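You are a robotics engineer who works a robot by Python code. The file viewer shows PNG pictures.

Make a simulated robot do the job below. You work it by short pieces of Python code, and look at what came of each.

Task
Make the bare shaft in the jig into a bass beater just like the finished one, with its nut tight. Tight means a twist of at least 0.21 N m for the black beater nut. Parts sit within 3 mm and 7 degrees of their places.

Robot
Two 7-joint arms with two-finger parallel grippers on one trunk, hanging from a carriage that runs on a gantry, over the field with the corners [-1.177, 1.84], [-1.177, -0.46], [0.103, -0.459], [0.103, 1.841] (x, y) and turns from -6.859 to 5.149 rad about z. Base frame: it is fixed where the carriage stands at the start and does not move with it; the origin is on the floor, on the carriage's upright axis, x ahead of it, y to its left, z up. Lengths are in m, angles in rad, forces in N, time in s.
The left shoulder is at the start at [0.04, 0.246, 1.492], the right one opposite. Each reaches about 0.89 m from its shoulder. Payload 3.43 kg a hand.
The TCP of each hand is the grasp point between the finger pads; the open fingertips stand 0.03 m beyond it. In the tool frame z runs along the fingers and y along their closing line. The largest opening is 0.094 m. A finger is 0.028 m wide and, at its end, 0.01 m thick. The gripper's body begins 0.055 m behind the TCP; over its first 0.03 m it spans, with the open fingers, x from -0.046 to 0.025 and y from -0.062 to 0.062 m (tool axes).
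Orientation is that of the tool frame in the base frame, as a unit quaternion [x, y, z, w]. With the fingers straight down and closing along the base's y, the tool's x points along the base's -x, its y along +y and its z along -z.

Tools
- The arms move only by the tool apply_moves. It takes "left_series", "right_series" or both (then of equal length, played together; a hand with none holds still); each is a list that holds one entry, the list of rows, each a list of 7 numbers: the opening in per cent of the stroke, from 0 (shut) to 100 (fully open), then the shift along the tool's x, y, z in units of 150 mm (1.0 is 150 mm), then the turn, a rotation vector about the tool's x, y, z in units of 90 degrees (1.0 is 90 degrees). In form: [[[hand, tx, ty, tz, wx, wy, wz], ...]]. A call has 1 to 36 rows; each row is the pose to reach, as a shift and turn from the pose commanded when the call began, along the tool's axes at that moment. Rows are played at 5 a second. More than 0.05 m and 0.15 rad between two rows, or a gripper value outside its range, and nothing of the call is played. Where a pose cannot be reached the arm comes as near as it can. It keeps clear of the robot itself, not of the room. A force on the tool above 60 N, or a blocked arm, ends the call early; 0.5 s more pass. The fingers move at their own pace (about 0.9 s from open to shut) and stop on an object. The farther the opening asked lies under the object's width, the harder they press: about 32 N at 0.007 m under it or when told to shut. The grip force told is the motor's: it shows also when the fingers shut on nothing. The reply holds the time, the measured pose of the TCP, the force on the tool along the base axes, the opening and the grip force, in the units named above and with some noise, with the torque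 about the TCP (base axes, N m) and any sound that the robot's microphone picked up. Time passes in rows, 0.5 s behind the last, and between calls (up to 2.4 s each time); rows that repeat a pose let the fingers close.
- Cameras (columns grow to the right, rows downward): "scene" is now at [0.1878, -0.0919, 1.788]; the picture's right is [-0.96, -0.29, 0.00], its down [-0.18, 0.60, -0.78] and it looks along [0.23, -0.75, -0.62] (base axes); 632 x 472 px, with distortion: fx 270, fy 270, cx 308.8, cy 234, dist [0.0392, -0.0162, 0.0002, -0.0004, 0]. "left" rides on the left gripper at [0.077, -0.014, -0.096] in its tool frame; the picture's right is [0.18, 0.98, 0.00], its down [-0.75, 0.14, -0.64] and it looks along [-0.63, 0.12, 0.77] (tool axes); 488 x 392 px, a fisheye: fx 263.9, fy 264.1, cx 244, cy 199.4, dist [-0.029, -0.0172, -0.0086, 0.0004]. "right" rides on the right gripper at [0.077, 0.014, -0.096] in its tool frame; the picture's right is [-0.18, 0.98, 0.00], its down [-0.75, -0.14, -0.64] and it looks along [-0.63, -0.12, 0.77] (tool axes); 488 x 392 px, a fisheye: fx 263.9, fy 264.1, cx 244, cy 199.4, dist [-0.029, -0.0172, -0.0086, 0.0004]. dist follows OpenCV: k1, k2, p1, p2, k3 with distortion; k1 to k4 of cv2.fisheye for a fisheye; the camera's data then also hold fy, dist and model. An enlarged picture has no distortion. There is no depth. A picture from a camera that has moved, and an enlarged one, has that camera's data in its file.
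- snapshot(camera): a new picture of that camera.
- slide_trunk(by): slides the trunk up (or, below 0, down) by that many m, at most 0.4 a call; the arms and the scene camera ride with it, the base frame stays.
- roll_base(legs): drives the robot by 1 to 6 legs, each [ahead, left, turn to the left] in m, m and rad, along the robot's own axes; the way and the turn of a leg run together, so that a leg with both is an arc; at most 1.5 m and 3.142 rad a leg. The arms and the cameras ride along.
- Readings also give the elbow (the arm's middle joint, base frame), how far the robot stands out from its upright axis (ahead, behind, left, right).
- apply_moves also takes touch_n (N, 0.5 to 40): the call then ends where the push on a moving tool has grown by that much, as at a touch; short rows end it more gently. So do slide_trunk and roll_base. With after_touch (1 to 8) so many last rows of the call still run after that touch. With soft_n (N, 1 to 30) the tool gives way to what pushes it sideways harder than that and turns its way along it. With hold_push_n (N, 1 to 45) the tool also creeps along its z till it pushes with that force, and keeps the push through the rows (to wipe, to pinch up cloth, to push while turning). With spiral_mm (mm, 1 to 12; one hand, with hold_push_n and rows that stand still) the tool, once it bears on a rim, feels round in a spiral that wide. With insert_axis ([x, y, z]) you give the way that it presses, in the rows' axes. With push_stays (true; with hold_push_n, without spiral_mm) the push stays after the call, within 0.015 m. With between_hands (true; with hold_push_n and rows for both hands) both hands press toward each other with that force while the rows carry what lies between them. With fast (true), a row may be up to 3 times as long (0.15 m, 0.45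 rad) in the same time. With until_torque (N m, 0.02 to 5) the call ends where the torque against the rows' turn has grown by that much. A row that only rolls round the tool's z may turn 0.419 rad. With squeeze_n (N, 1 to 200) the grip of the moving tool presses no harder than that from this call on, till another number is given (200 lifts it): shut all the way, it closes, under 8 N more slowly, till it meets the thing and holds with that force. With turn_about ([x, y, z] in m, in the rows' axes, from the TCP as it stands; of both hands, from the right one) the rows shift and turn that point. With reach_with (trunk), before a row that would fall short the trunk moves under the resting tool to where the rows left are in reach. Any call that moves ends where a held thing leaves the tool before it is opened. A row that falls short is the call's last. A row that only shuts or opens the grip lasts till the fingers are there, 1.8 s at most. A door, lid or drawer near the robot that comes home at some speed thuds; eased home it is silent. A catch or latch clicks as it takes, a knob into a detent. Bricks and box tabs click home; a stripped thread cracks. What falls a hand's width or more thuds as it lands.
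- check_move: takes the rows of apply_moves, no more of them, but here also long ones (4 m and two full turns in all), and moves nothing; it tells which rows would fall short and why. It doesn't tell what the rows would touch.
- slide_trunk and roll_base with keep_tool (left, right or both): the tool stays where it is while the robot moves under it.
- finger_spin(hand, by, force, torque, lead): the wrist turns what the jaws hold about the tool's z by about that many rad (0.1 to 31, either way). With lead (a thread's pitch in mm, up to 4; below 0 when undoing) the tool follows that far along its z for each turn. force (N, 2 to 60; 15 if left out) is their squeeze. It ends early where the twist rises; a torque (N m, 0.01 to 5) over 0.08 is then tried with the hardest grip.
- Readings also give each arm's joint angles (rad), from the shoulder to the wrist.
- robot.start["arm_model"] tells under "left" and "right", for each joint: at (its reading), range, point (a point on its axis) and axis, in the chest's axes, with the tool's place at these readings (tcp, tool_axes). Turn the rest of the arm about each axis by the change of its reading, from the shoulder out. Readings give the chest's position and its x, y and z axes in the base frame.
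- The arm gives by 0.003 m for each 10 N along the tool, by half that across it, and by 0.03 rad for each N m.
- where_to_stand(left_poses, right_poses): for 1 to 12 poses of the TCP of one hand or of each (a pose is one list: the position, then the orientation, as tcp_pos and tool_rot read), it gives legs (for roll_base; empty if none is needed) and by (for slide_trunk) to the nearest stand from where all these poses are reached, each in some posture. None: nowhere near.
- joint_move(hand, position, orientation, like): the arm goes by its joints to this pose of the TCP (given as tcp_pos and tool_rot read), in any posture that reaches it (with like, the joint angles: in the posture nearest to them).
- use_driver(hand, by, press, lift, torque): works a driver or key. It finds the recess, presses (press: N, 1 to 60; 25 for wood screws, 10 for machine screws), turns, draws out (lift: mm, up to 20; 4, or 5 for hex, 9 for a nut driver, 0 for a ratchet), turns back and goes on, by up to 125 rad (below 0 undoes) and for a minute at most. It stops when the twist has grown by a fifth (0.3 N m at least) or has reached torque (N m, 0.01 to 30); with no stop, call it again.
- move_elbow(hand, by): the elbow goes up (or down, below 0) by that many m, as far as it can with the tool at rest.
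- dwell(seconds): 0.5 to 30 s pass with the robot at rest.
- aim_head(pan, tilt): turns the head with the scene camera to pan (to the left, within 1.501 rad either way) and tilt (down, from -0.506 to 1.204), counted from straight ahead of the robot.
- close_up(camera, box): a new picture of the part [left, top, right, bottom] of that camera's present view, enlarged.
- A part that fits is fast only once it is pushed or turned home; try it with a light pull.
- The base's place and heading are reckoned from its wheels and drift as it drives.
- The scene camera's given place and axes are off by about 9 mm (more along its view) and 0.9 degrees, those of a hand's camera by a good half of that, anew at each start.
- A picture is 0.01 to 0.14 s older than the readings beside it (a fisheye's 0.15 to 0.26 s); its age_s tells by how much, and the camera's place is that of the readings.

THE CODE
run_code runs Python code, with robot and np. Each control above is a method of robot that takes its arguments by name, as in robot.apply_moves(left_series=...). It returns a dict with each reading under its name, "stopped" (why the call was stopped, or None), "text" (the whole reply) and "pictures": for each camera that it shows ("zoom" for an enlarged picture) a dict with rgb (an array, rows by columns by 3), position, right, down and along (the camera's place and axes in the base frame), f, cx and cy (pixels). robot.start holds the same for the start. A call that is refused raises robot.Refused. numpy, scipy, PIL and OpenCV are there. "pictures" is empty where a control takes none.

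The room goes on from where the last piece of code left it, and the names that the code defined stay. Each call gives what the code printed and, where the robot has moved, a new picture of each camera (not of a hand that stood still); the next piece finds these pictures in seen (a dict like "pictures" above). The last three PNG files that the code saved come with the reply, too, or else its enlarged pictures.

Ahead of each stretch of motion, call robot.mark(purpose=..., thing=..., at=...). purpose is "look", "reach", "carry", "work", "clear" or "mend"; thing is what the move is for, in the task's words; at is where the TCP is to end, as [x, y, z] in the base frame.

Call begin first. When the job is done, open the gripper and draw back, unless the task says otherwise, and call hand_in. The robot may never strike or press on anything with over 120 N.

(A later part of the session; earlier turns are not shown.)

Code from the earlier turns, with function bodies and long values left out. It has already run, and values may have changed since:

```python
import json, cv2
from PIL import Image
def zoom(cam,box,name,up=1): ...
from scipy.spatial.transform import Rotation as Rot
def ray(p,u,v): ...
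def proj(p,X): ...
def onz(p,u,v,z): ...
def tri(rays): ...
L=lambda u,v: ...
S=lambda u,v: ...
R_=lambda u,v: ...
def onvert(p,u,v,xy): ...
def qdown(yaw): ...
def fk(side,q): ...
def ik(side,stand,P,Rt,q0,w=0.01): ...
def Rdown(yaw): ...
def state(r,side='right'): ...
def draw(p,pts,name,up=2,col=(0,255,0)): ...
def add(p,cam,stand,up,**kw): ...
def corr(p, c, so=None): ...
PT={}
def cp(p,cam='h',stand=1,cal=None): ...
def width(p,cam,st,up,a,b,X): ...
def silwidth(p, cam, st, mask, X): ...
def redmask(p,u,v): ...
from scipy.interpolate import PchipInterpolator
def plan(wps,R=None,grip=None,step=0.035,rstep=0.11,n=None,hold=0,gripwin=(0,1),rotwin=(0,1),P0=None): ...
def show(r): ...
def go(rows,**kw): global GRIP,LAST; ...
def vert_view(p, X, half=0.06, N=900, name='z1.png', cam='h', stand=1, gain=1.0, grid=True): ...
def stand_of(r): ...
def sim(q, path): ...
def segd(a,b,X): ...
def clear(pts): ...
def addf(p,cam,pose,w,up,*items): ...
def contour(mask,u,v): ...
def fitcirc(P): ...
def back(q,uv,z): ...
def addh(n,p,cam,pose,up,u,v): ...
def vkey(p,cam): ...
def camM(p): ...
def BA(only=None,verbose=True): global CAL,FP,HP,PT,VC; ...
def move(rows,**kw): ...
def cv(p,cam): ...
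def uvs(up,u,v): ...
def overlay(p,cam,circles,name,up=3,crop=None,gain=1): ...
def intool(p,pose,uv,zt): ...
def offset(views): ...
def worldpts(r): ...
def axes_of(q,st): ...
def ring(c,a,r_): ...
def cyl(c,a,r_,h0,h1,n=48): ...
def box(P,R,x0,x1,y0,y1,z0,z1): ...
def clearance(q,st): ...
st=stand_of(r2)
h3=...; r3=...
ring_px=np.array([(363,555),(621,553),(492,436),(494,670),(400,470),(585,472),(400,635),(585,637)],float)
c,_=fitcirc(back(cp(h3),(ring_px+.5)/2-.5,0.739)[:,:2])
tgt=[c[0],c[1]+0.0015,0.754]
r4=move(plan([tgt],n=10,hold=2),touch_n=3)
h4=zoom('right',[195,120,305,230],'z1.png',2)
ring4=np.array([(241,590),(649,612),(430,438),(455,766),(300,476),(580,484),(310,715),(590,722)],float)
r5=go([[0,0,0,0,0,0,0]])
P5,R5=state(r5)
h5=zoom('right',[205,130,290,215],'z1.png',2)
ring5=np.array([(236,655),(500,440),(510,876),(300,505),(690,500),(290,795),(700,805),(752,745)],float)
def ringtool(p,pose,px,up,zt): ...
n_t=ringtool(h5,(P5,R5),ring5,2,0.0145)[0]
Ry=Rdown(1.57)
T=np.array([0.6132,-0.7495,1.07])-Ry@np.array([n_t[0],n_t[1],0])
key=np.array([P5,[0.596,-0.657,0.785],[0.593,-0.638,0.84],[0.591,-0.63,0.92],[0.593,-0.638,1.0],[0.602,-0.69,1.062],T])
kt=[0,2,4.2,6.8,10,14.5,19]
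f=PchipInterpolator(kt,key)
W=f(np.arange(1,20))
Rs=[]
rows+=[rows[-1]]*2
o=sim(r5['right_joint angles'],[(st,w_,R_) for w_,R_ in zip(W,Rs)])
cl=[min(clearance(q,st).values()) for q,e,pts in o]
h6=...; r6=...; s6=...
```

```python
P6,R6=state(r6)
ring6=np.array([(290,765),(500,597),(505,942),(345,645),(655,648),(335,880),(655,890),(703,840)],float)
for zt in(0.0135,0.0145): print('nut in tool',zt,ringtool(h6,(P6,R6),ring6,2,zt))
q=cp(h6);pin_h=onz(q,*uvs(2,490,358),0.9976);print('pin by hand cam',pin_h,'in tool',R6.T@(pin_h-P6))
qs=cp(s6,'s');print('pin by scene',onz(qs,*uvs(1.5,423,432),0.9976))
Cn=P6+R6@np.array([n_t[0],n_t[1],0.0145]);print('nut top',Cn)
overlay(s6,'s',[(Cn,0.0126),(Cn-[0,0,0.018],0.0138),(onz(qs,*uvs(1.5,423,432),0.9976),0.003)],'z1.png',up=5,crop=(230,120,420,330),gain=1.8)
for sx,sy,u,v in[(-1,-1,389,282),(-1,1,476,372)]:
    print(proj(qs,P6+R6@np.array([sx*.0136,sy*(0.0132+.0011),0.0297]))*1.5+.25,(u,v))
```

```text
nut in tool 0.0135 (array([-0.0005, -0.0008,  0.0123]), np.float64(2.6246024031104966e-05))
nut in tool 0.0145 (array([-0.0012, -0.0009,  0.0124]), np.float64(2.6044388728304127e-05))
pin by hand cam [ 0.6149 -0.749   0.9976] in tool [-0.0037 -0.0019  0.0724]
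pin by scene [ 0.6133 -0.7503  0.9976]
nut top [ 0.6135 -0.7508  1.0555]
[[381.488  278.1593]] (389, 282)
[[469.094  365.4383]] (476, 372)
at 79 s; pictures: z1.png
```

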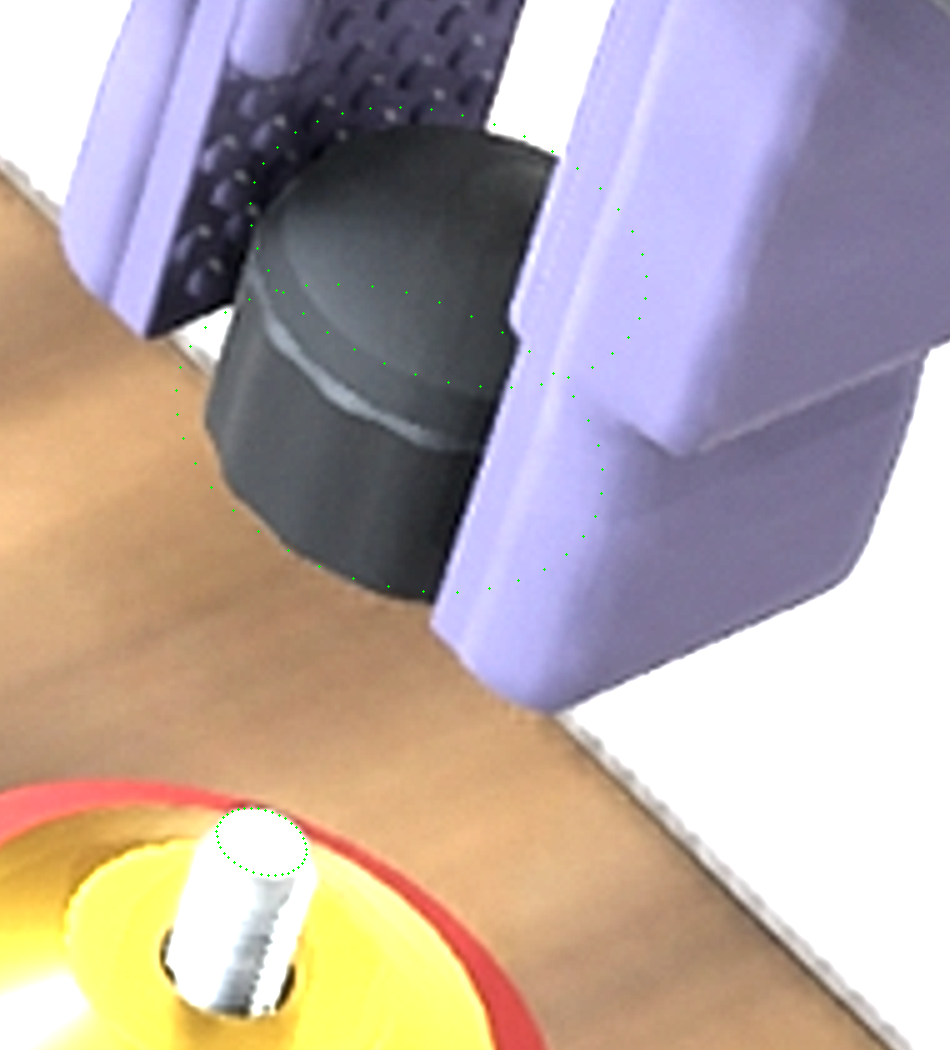

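```python
x,y=0.6139,-0.7509
robot.mark(purpose='carry',thing='black beater nut',at=[x,y,1.026])
r7=move(plan([[x,y,1.048],[x,y,1.019]],n=16),touch_n=2.5)
h7=zoom('right',[198,105,296,210],'z1.png',2)
s7=zoom('scene',[365,250,425,310],'z2.png',1.5)
```

```text
stopped stopped in row 16 (right hand): the force on the tool changed by as much as was asked; the commanded pose now lies on the row's line, as far along as the tool got t 83.1
  right_tcp_pos [0.6123, -0.7501, 1.0244]
  right_tool_rot [-0.706, 0.708, -0.002, 0.001]
  right_force [0.6, -0.3, 0.9]
  right_torque [-0.02, -0.02, 0.01]
  right_gripper_width 0.0264
  right_finger_force 32.2
  right_joint angles [0.826, 2.398, -1.354, 2.143, -1.007, 0.262, 0.684]
  right_elbow [0.3666, -0.8308, 1.4258]
  chest position [0.0975, -0.3944, 1.2671]
 > right joints allow a turn about the tool's z of: [2.269, -3.84]
 > stopped in row 16 (right hand): the force on the tool changed by as much as was asked; the commanded pose now lies on the row's line, as far along as the tool got
at 83 s; pictures: scene, right, z1.png, z2.png
```

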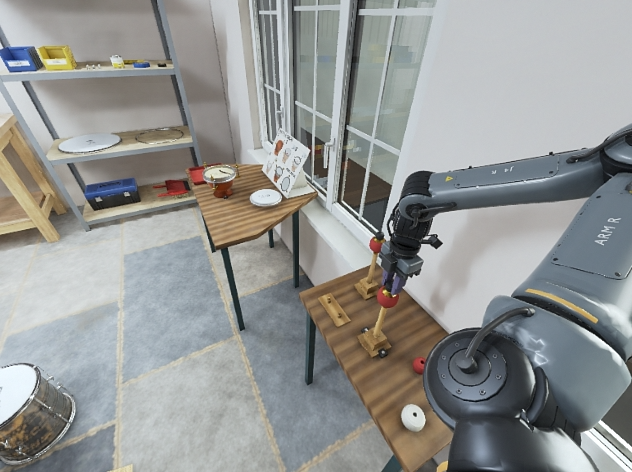

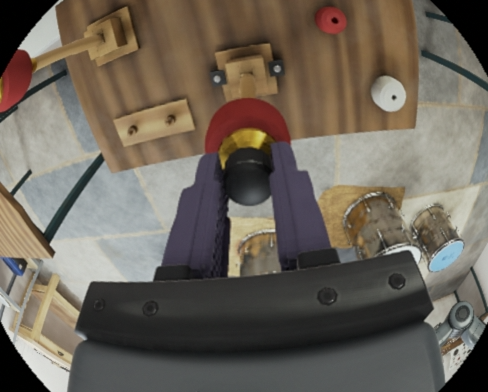

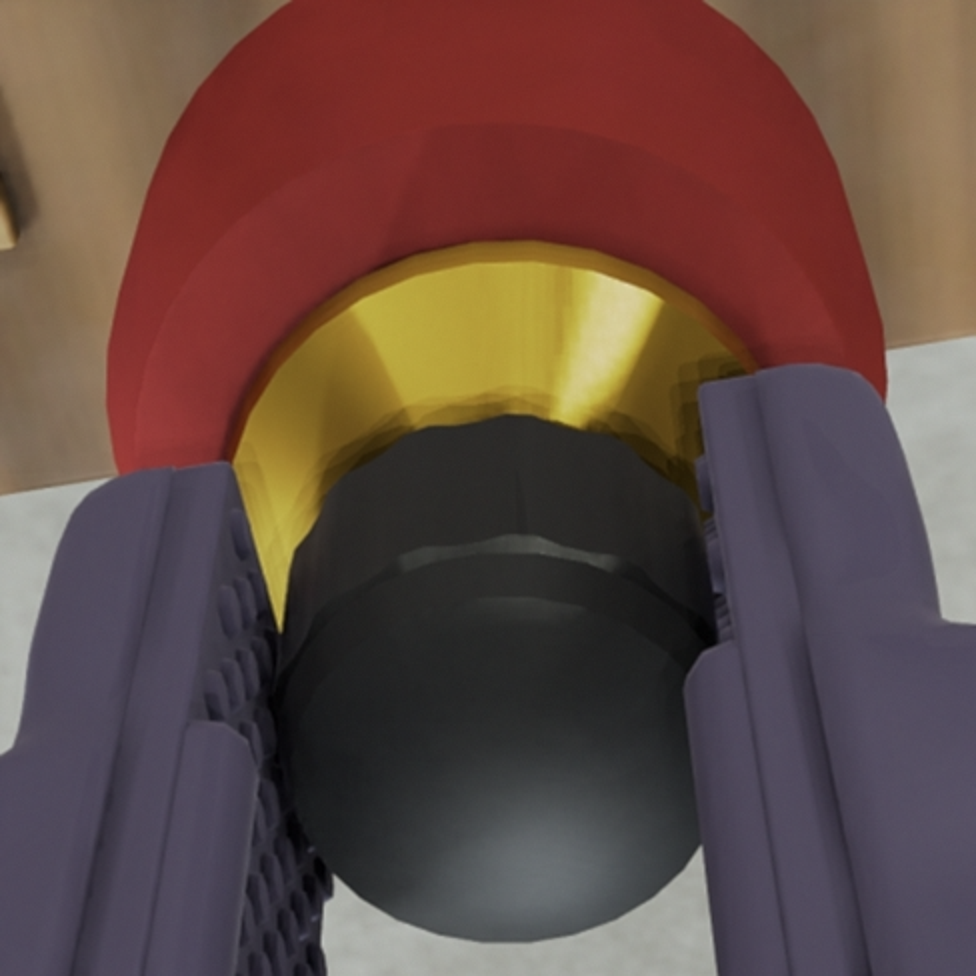

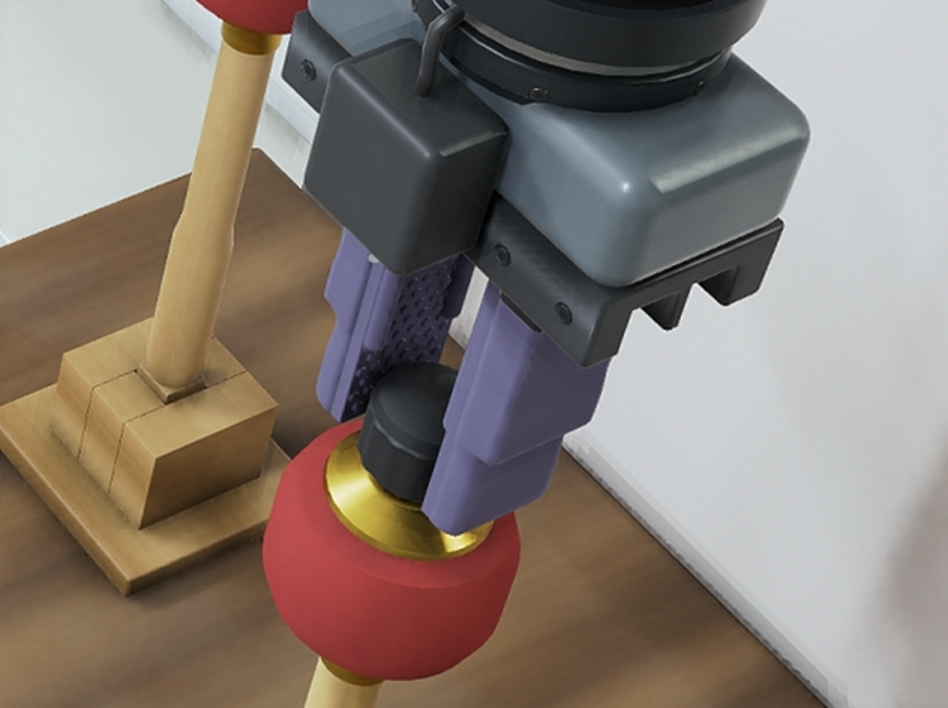

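```python
P7,R7=state(r7)
robot.mark(purpose='work',thing='black beater nut',at=[0.6134,-0.7495,1.023])
dd=R7.T@np.array([0.0011,0.0005,-0.0004])/0.15
go([[0]+[float(v) for v in dd]+[0,0,0]])
r8=robot.finger_spin(hand='right',by=6.3,force=15,torque=0.3,lead=1.25);LAST=r8;show(r8)
h8=zoom('right',[198,105,296,210],'z1.png',2)
s8=zoom('scene',[365,250,425,310],'z2.png',1.5)
```

```text
stopped None t 83.6
  right_tcp_pos [0.613, -0.7494, 1.0246]
  right_tool_rot [-0.707, 0.707, -0.002, -0.001]
  right_force [-0.2, -0.1, -0.1]
  right_torque [-0.08, 0.1, 0.0]
  right_gripper_width 0.0264
  right_finger_force 31.9
  right_joint angles [0.822, 2.393, -1.351, 2.138, -1.011, 0.264, 0.684]
  right_elbow [0.3682, -0.8297, 1.428]
  chest position [0.0974, -0.3944, 1.2672]
 > right joints allow a turn about the tool's z of: [2.269, -3.84]
stopped None t 109.8
  right_tcp_pos [0.6119, -0.7498, 1.0214]
  right_tool_rot [-0.698, 0.716, -0.003, 0.001]
  right_force [0.3, 0.5, -0.8]
  right_torque [0.0, 0.0, -0.01]
  right_gripper_width 0.0417
  right_finger_force 0.0
  right_joint angles [0.665, 2.424, -1.34, 2.157, -0.85, 0.291, 0.75]
  right_elbow [0.375, -0.8049, 1.4563]
  chest position [0.0974, -0.3943, 1.267]
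 > fingers rolled: 6.301
 > strokes: 4
at 110 s; pictures: scene, right, z1.png, z2.png
```

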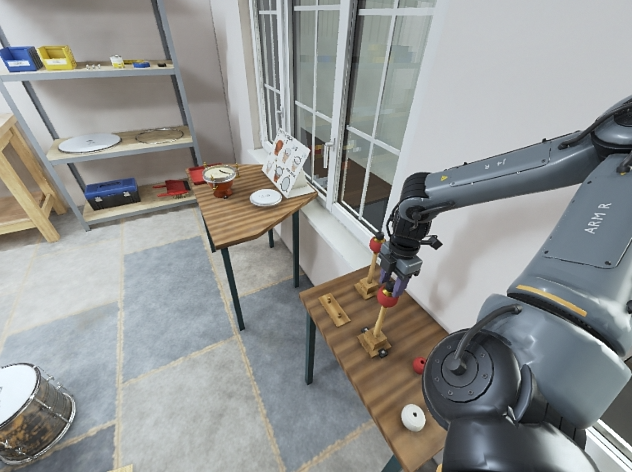

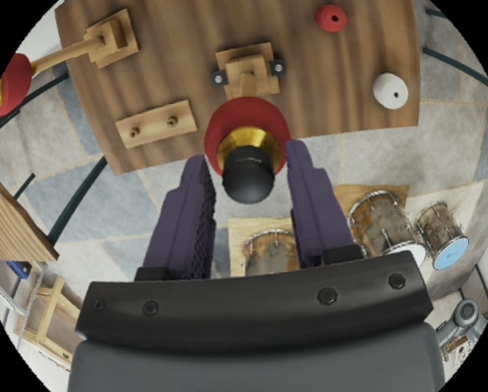

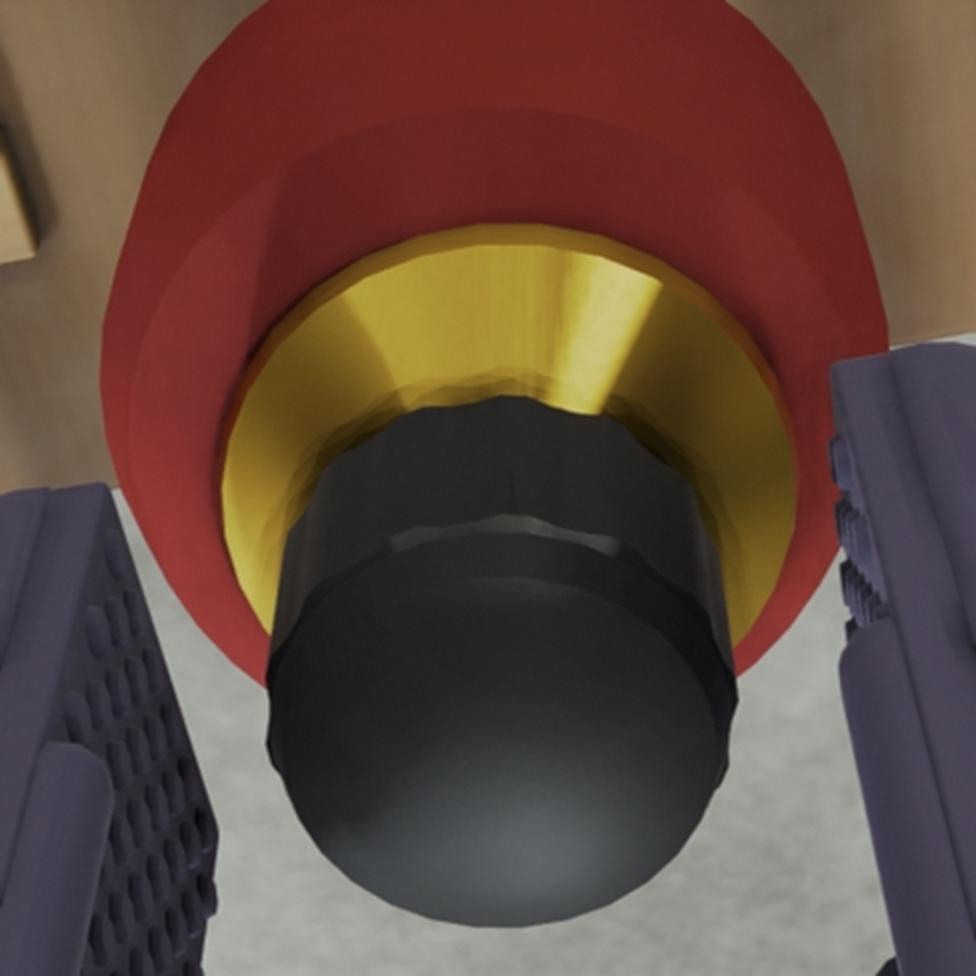

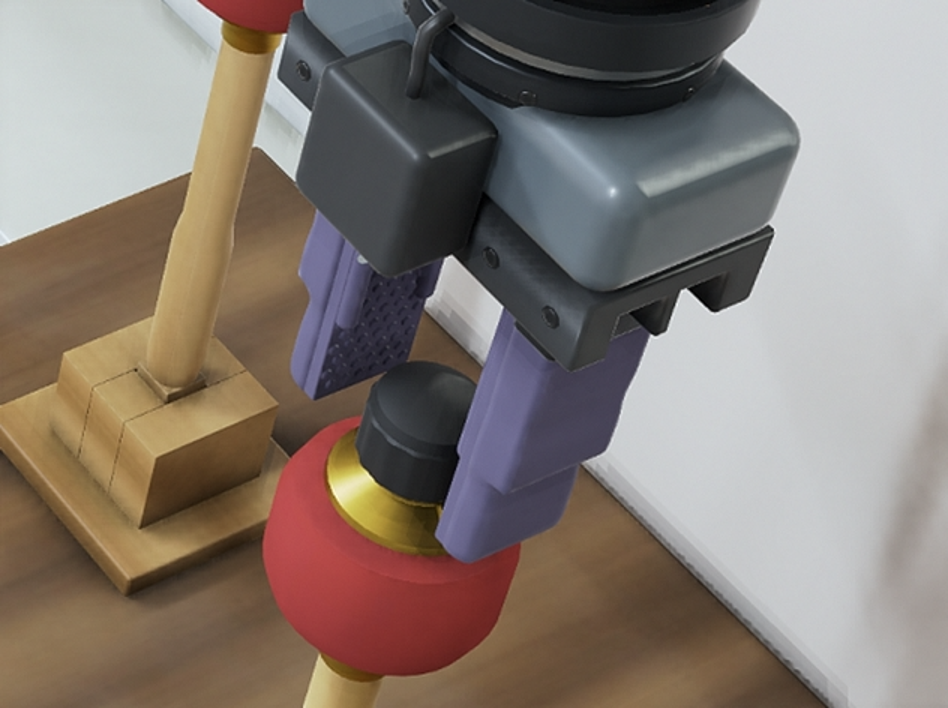

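```python
def side(imgs,name,crop,up=4,gamma=0.7):
    out=[]
    for p in imgs:
        a=np.clip((p['rgb'][crop[1]:crop[3],crop[0]:crop[2]]/255.)**gamma*255,0,255).astype(np.uint8)
        out.append(cv2.resize(a,None,fx=up,fy=up,interpolation=cv2.INTER_CUBIC))
    Image.fromarray(np.hstack(out)).save(name)
side([s7,s8],'z1.png',(190,225,350,465),4)
def prof(p,u,v0,v1):
    a=cv2.GaussianBlur(p['rgb'].astype(np.float32),(0,0),0.8)[v0:v1,u-1:u+2].mean(1);g=np.linalg.norm(np.gradient(a,axis=0),axis=1);i=g.argmax()
    return v0+i+(0.5*(g[i-1]-g[i+1])/(g[i-1]-2*g[i]+g[i+1]) if 0<i<len(g)-1 else 0)
P8,R8=state(r8)
for p,pose,(a,b,c) in[(h7,(P7,R7),(241,414,942)),(h8,(P8,R8),(223,396,927))]:
    va=prof(p,252,a//2-6,a//2+4);vb=prof(p,256,b//2-5,b//2+6);vc=prof(p,252,c//2-6,c//2+6)
    q=cp(p);A=onz(q,252,va,0.979)
    # nut's near bottom edge lies 5.3 mm inside the washer's near edge
    o,d=ray(q,256,vb);t=(A[1]+0.0053-o[1])/d[1];o2,d2=ray(q,252,vc);t2=(A[1]+0.0315-o2[1])/d2[1]
    print(va,vb,vc,A,'nut bottom z',(o+t*d)[2],'nut top z',(o2+t2*d2)[2])
```

```text
120.42288461327553 206.61034446954727 470.9398699887097 [ 0.6099 -0.7668  0.979 ] nut bottom z 0.9917713531663548 nut top z 1.0097031330844526
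111.67771628499031 197.26781487464905 463.3824434876442 [ 0.6102 -0.7677  0.979 ] nut bottom z 0.9914332482918196 nut top z 1.0090044670821299
at 110 s; pictures: z1.png
```

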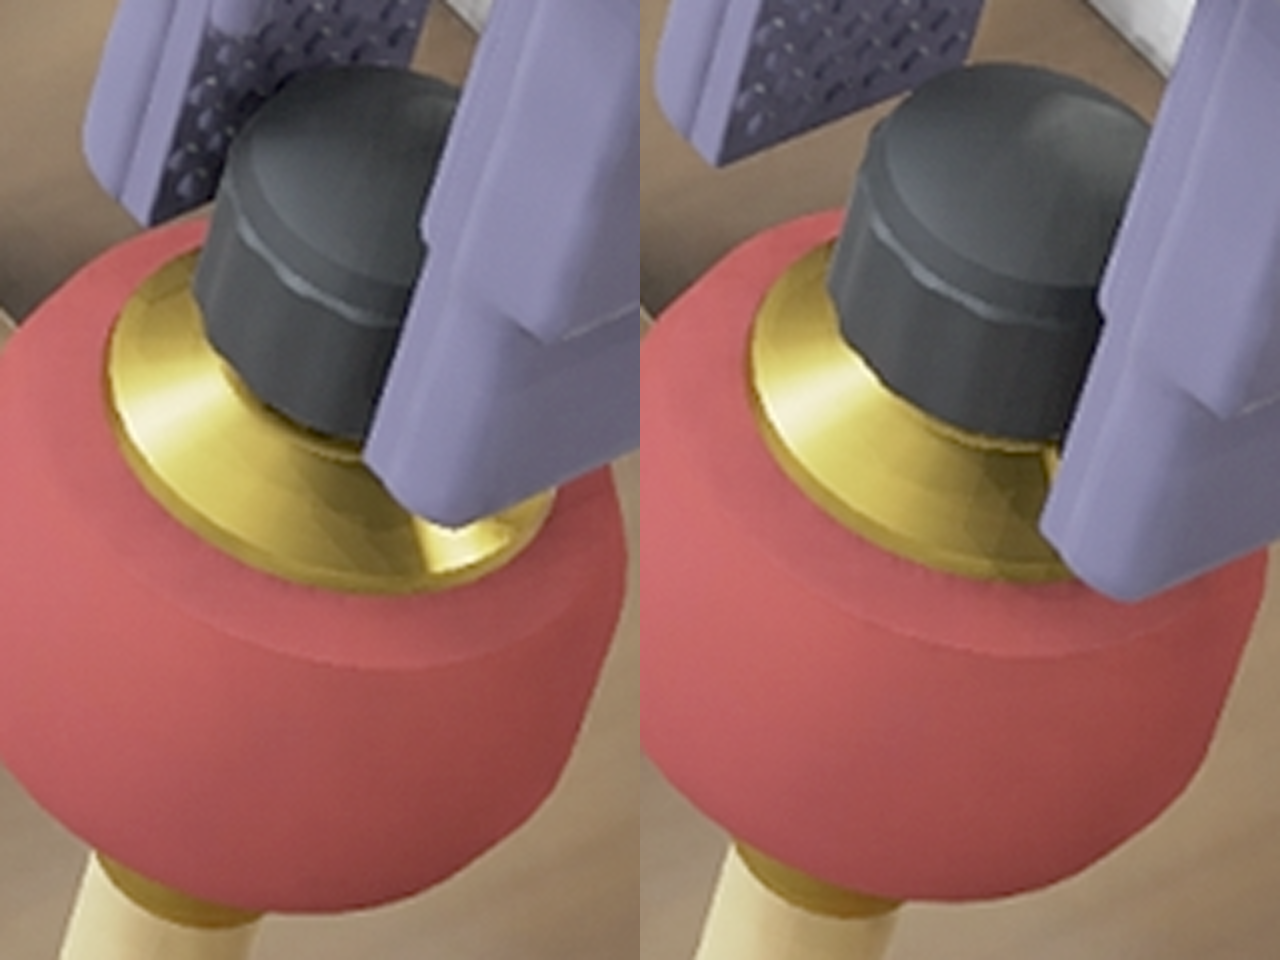

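```python
ring8=np.array([(272,740),(500,577),(505,927),(335,625),(665,630),(320,860),(680,862),(728,750)],float)
c8=ringtool(h8,(P8,R8),ring8,2,P8[2]-1.009)[0];print('nut in tool',c8)
dd=np.array([np.clip(c8[0]+0.0005,-.0015,.0015),np.clip(c8[1]+0.0005,-.0015,.0015),-0.0024])/0.15;print(dd*0.15)
robot.mark(purpose='work',thing='black beater nut',at=[0.613,-0.7495,1.018])
go([[44.3]+[float(v) for v in dd]+[0,0,0]])
r9=robot.finger_spin(hand='right',by=22,force=15,torque=0.3,lead=1.25);LAST=r9;show(r9)
h9=zoom('right',[198,105,296,210],'z1.png',2)
s9=zoom('scene',[365,250,425,310],'z2.png',1.5)
```

```text
nut in tool [-0.0011 -0.0025  0.0129]
[-0.0006 -0.0015 -0.0024]
stopped None t 110.5
  right_tcp_pos [0.6143, -0.7482, 1.0245]
  right_tool_rot [-0.698, 0.716, -0.003, 0.001]
  right_force [0.1, -0.2, 0.2]
  right_torque [0.03, 0.01, 0.01]
  right_gripper_width 0.0417
  right_finger_force 0.0
  right_joint angles [0.663, 2.426, -1.332, 2.154, -0.853, 0.297, 0.75]
  right_elbow [0.3806, -0.8065, 1.4567]
  chest position [0.0974, -0.3943, 1.267]
 > right joints allow a turn about the tool's z of: [2.269, -3.84]
stopped None t 170.4
  right_tcp_pos [0.6143, -0.7456, 1.0222]
  right_tool_rot [0.192, 0.981, -0.007, 0.0]
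  right_force [0.1, 0.1, 0.6]
  right_torque [0.01, 0.03, 0.01]
  right_gripper_width 0.0417
  right_finger_force 0.1
  right_joint angles [0.782, 2.384, -1.339, 2.143, -0.986, 0.258, 2.662]
  right_elbow [0.3779, -0.8258, 1.4334]
  chest position [0.0974, -0.3943, 1.267]
 > fingers rolled: 17.628
 > strokes: 7
at 170 s; pictures: scene, right, z1.png, z2.png
```

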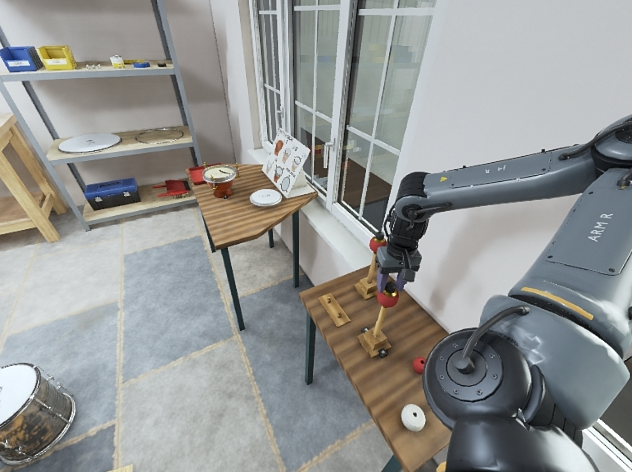

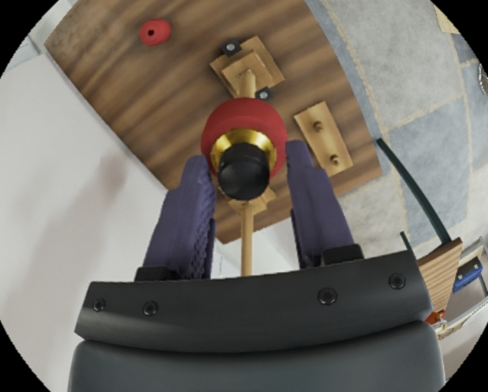

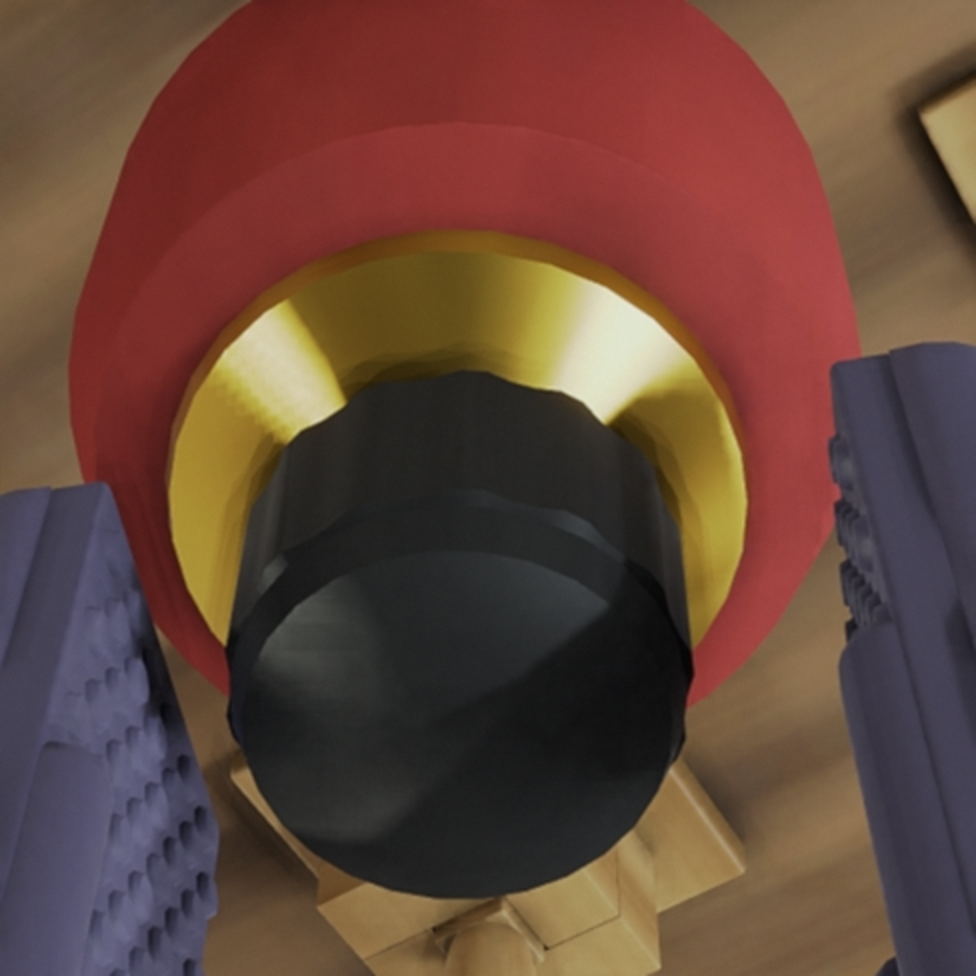

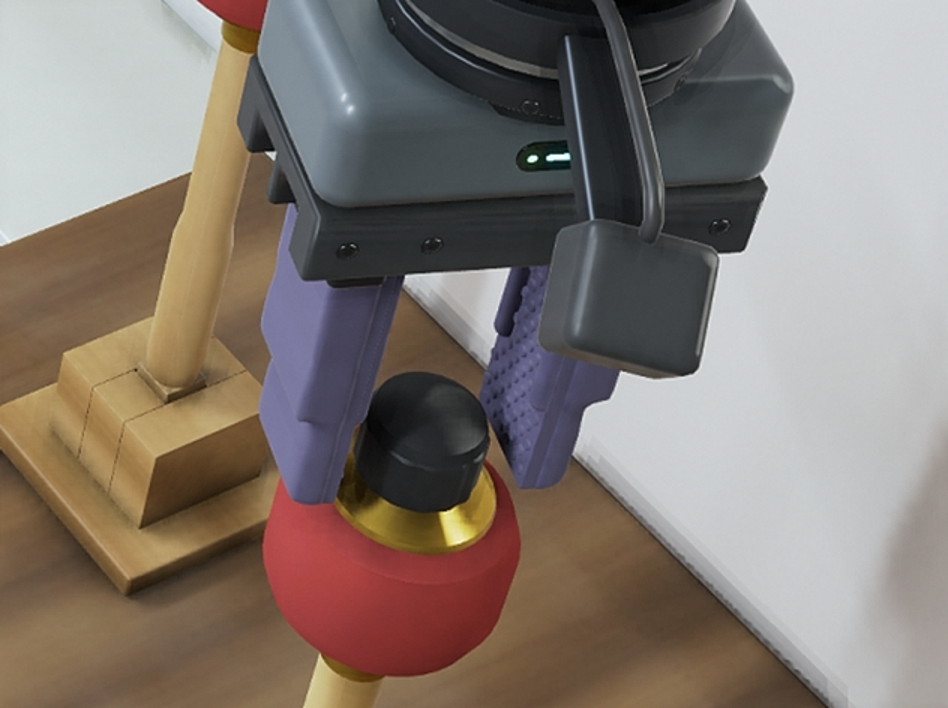

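```python
print(r9['text'].split('head pan')[1])
P9,R9=state(r9)
ring9=np.array([(243,720),(465,551),(468,897),(300,602),(625,605),(285,830),(635,828),(683,720)],float)
c9=ringtool(h9,(P9,R9),ring9,2,P9[2]-1.0057)[0];print('nut in tool',c9,'world',P9+R9@np.array([c9[0],c9[1],0.0165]))
dd=np.array([c9[0]+0.0003,c9[1]+0.0006,0.001]);print(dd,P9+R9@dd)
rv=Rot.from_matrix(R9.T@Rdown(-0.386)).as_rotvec();print(rv)
robot.mark(purpose='work',thing='black beater nut',at=[0.6135,-0.749,1.019])
go([[44.3]+[float(v) for v in dd/0.15]+[float(rv[0]/(np.pi/2)*0.7),float(rv[1]/(np.pi/2)*0.7),0]])
r10=robot.finger_spin(hand='right',by=20,force=15,torque=0.3,lead=1.25);LAST=r10;show(r10)
h10=zoom('right',[198,105,296,210],'z1.png',2)
s10=zoom('scene',[365,250,425,310],'z2.png',1.5)
```

```text
, tilt: [-1.278, 0.672]
fingers rolled: 17.628
strokes: 7
nut in tool [ 0.0012 -0.0041  0.0125] world [ 0.6116 -0.7492  1.0058]
[ 0.0015 -0.0035  0.001 ] [ 0.6116 -0.7483  1.0212]
[-0.0137  0.0027 -0.0006]
stopped None t 170.9
  right_tcp_pos [0.6116, -0.7497, 1.0191]
  right_tool_rot [0.193, 0.981, -0.003, 0.002]
  right_force [0.3, -1.1, 0.2]
  right_torque [0.0, -0.01, -0.02]
  right_gripper_width 0.0417
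  right_finger_force 0.1
  right_joint angles [0.792, 2.395, -1.356, 2.147, -0.974, 0.258, 2.651]
  right_elbow [0.3732, -0.8264, 1.431]
  chest position [0.0972, -0.3945, 1.267]
 > right joints allow a turn about the tool's z of: [0.349, -5.76]
stopped the twist at the wrist rose to the torque asked for t 206.0
  right_tcp_pos [0.612, -0.7495, 1.0198]
  right_tool_rot [0.938, -0.346, 0.002, 0.001]
  right_force [-0.6, 0.8, -0.5]
  right_torque [0.04, 0.05, -0.03]
  right_gripper_width 0.0415
  right_finger_force 0.1
  right_joint angles [0.435, 2.464, -1.333, 2.168, -0.611, 0.33, -0.075]
  right_elbow [0.4016, -0.7705, 1.493]
  chest position [0.0974, -0.3943, 1.267]
 > fingers rolled: 3.334
 > strokes: 4
 > stopped: the twist at the wrist rose to the torque asked for
at 206 s; pictures: scene, right, z1.png, z2.png
```

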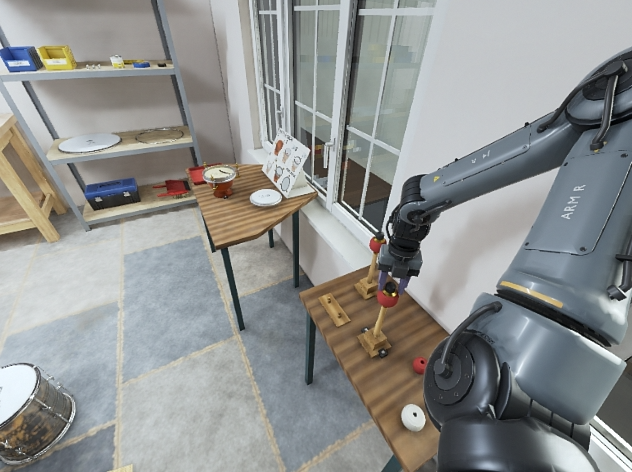

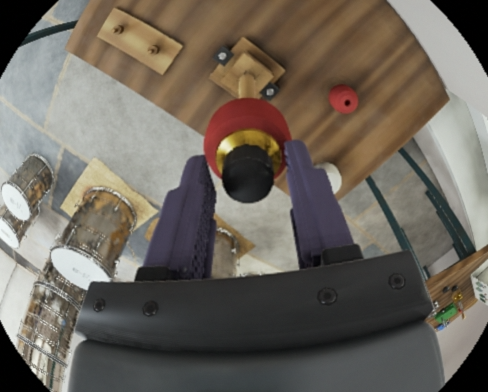

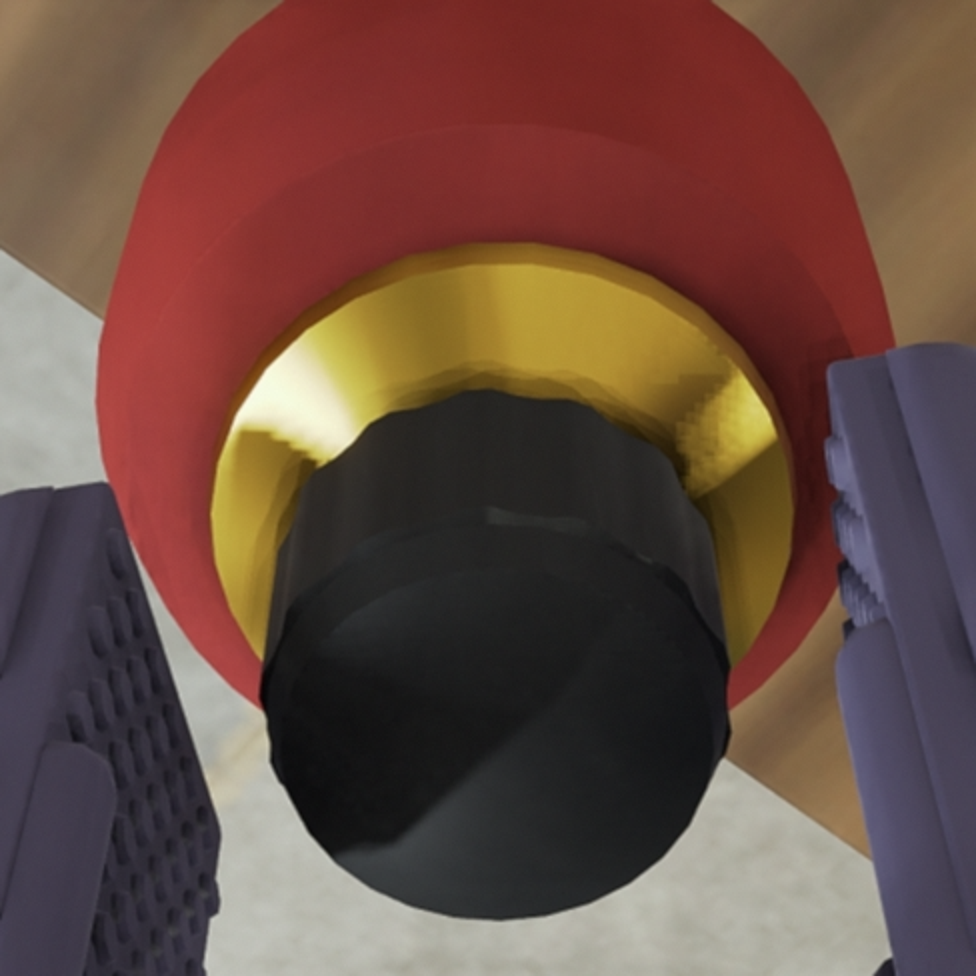

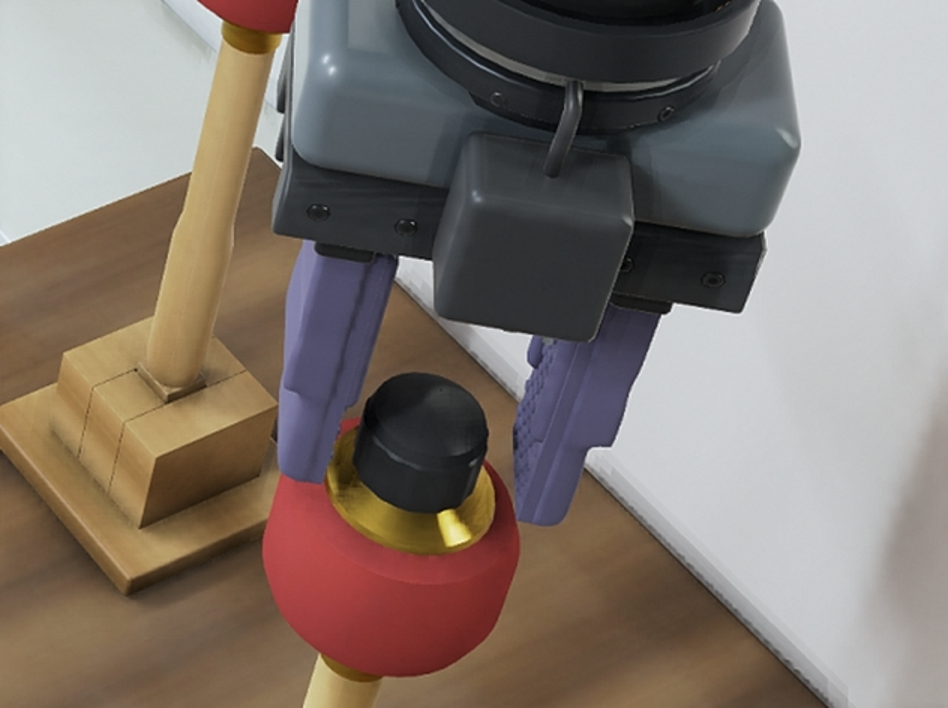

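```python
sF1=zoom('scene',[352,220,402,270],'z1.png',1.5)
sF2=zoom('scene',[362,272,412,322],'z2.png',1.5)
F=PT['fintop'];print(F)
def stack(c,dz=0): return [(np.r_[c,1.004+dz],0.0124),(np.r_[c,0.9865+dz],0.0137),(np.r_[c,0.979+dz],0.019),(np.r_[c,0.975+dz],0.0245)]
vert_view(sF2,np.array([0.6132,-0.7502,0.975]),half=0.05,N=700,name='a1.png',cam='s',gain=1.3)
vert_view(sF1,np.array([F[0],F[1],0.975]),half=0.05,N=700,name='a2.png',cam='s',gain=1.3)
overlay(sF2,'s',stack([0.6132,-0.7502]),'b1.png',up=3,crop=(170,60,470,400),gain=1.4)
overlay(sF1,'s',stack(F[:2]),'b2.png',up=3,crop=(170,60,470,400),gain=1.4)
Image.fromarray(np.hstack([np.array(Image.open(n)) for n in('a1.png','a2.png')])).save('c1.png')
Image.fromarray(np.hstack([np.array(Image.open(n)) for n in('b1.png','b2.png')])).save('c2.png')
```

```text
[ 0.8009 -0.8677  1.007 ]
at 206 s; pictures: b2.png, c1.png, c2.png
```

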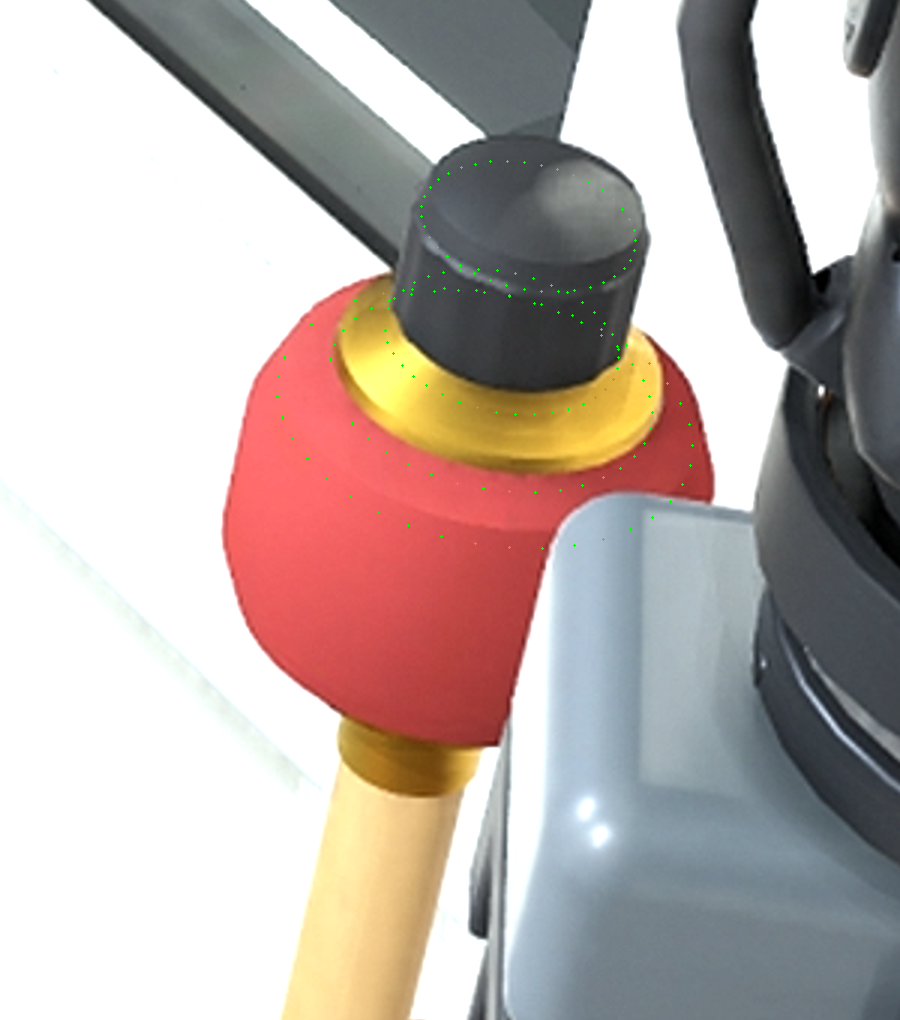

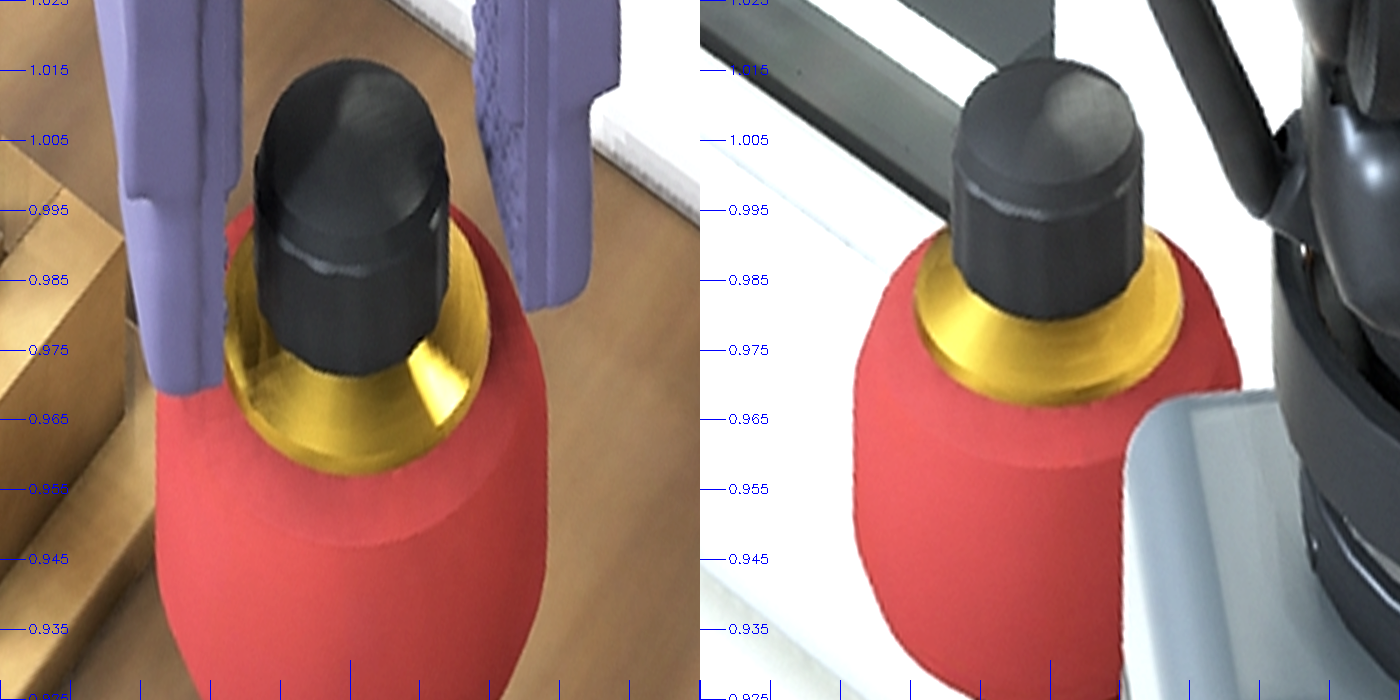

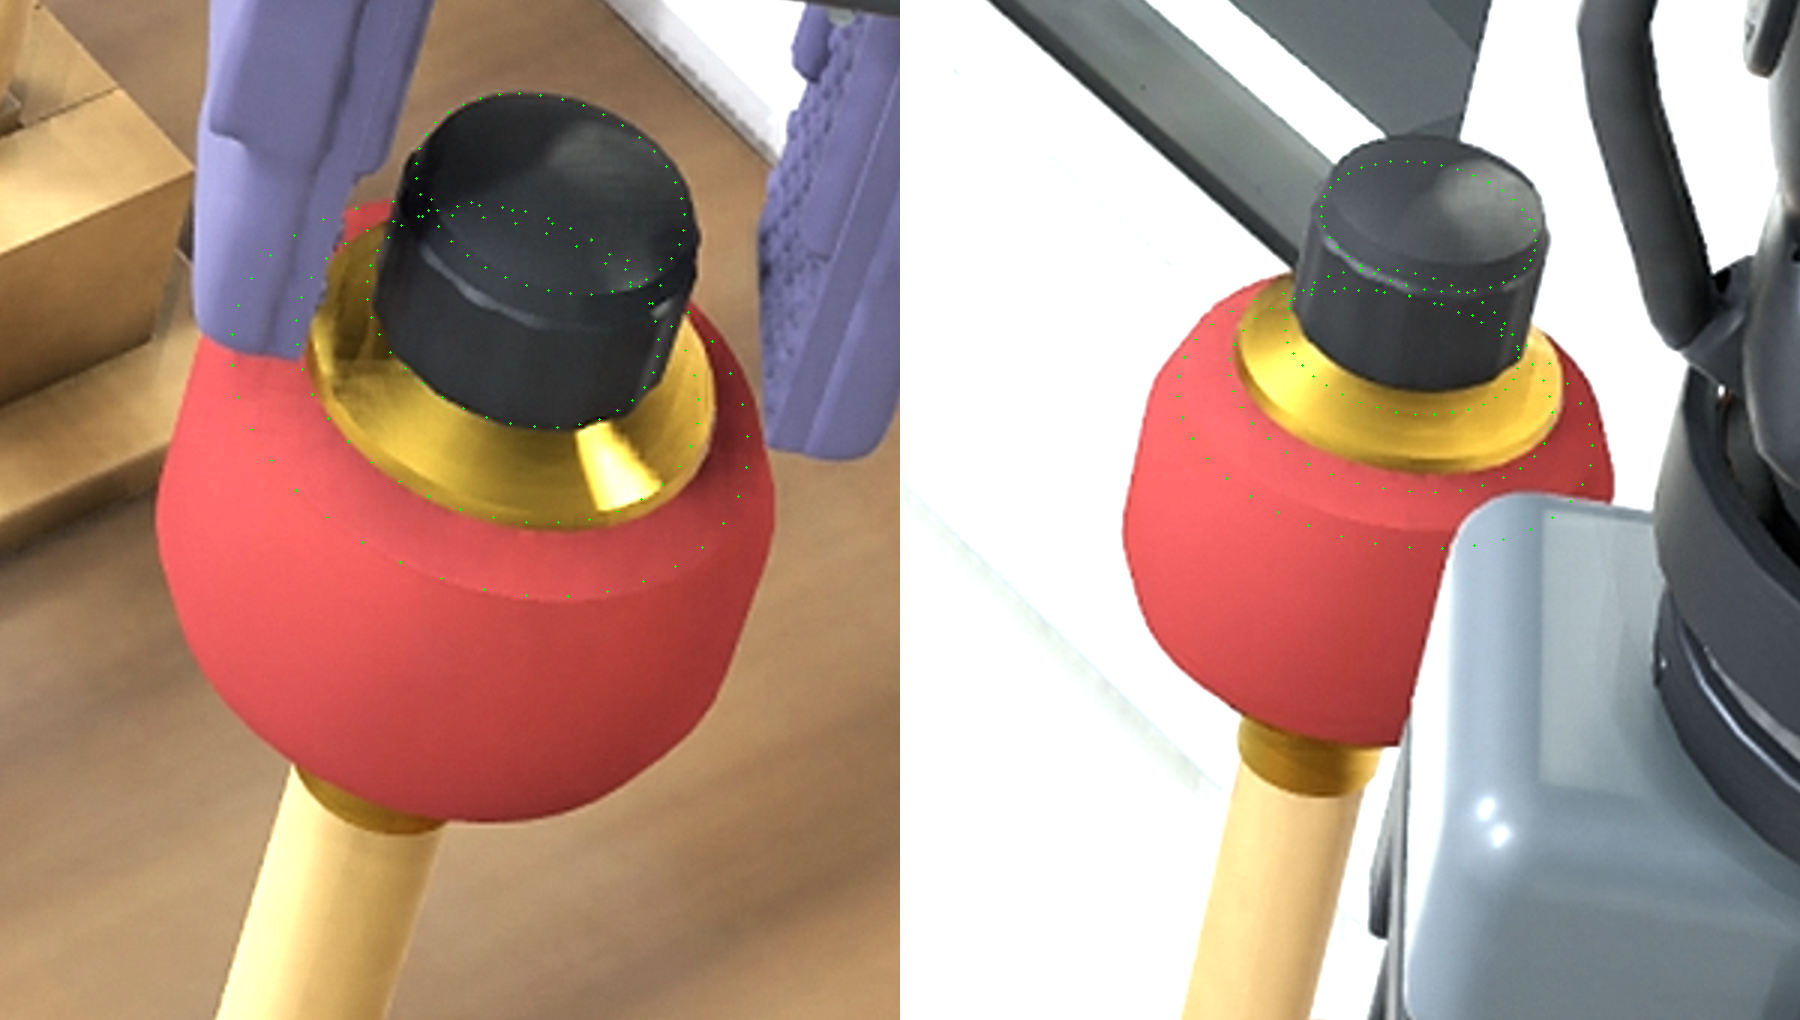

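```python
P10,R10=state(r10)
rows=plan([[P10[0]+0.002,P10[1]+0.003,1.065],[0.655,-0.62,1.10]],n=8)
for row in rows: row[0]=100
robot.mark(purpose='clear',thing='bass beater',at=[0.655,-0.62,1.10])
r11=move(rows)
e1=zoom('scene',[300,225,450,435],'z1.png',2)
e2=zoom('scene',[355,228,425,320],'z2.png',2)
```

```text
stopped None t 208.1
  right_tcp_pos [0.6555, -0.6202, 1.0985]
  right_tool_rot [0.938, -0.346, 0.004, 0.001]
  right_force [1.0, -1.1, 0.2]
  right_torque [-0.02, 0.0, -0.02]
  right_gripper_width 0.094
  right_finger_force 0.1
  right_joint angles [0.56, 2.285, -0.766, 2.194, -1.15, 0.419, 0.195]
  right_elbow [0.4329, -0.7931, 1.4519]
  chest position [0.0974, -0.3944, 1.2671]
 > right joints allow a turn about the tool's z of: [2.793, -3.316]
at 208 s; pictures: scene, right, z1.png, z2.png
```

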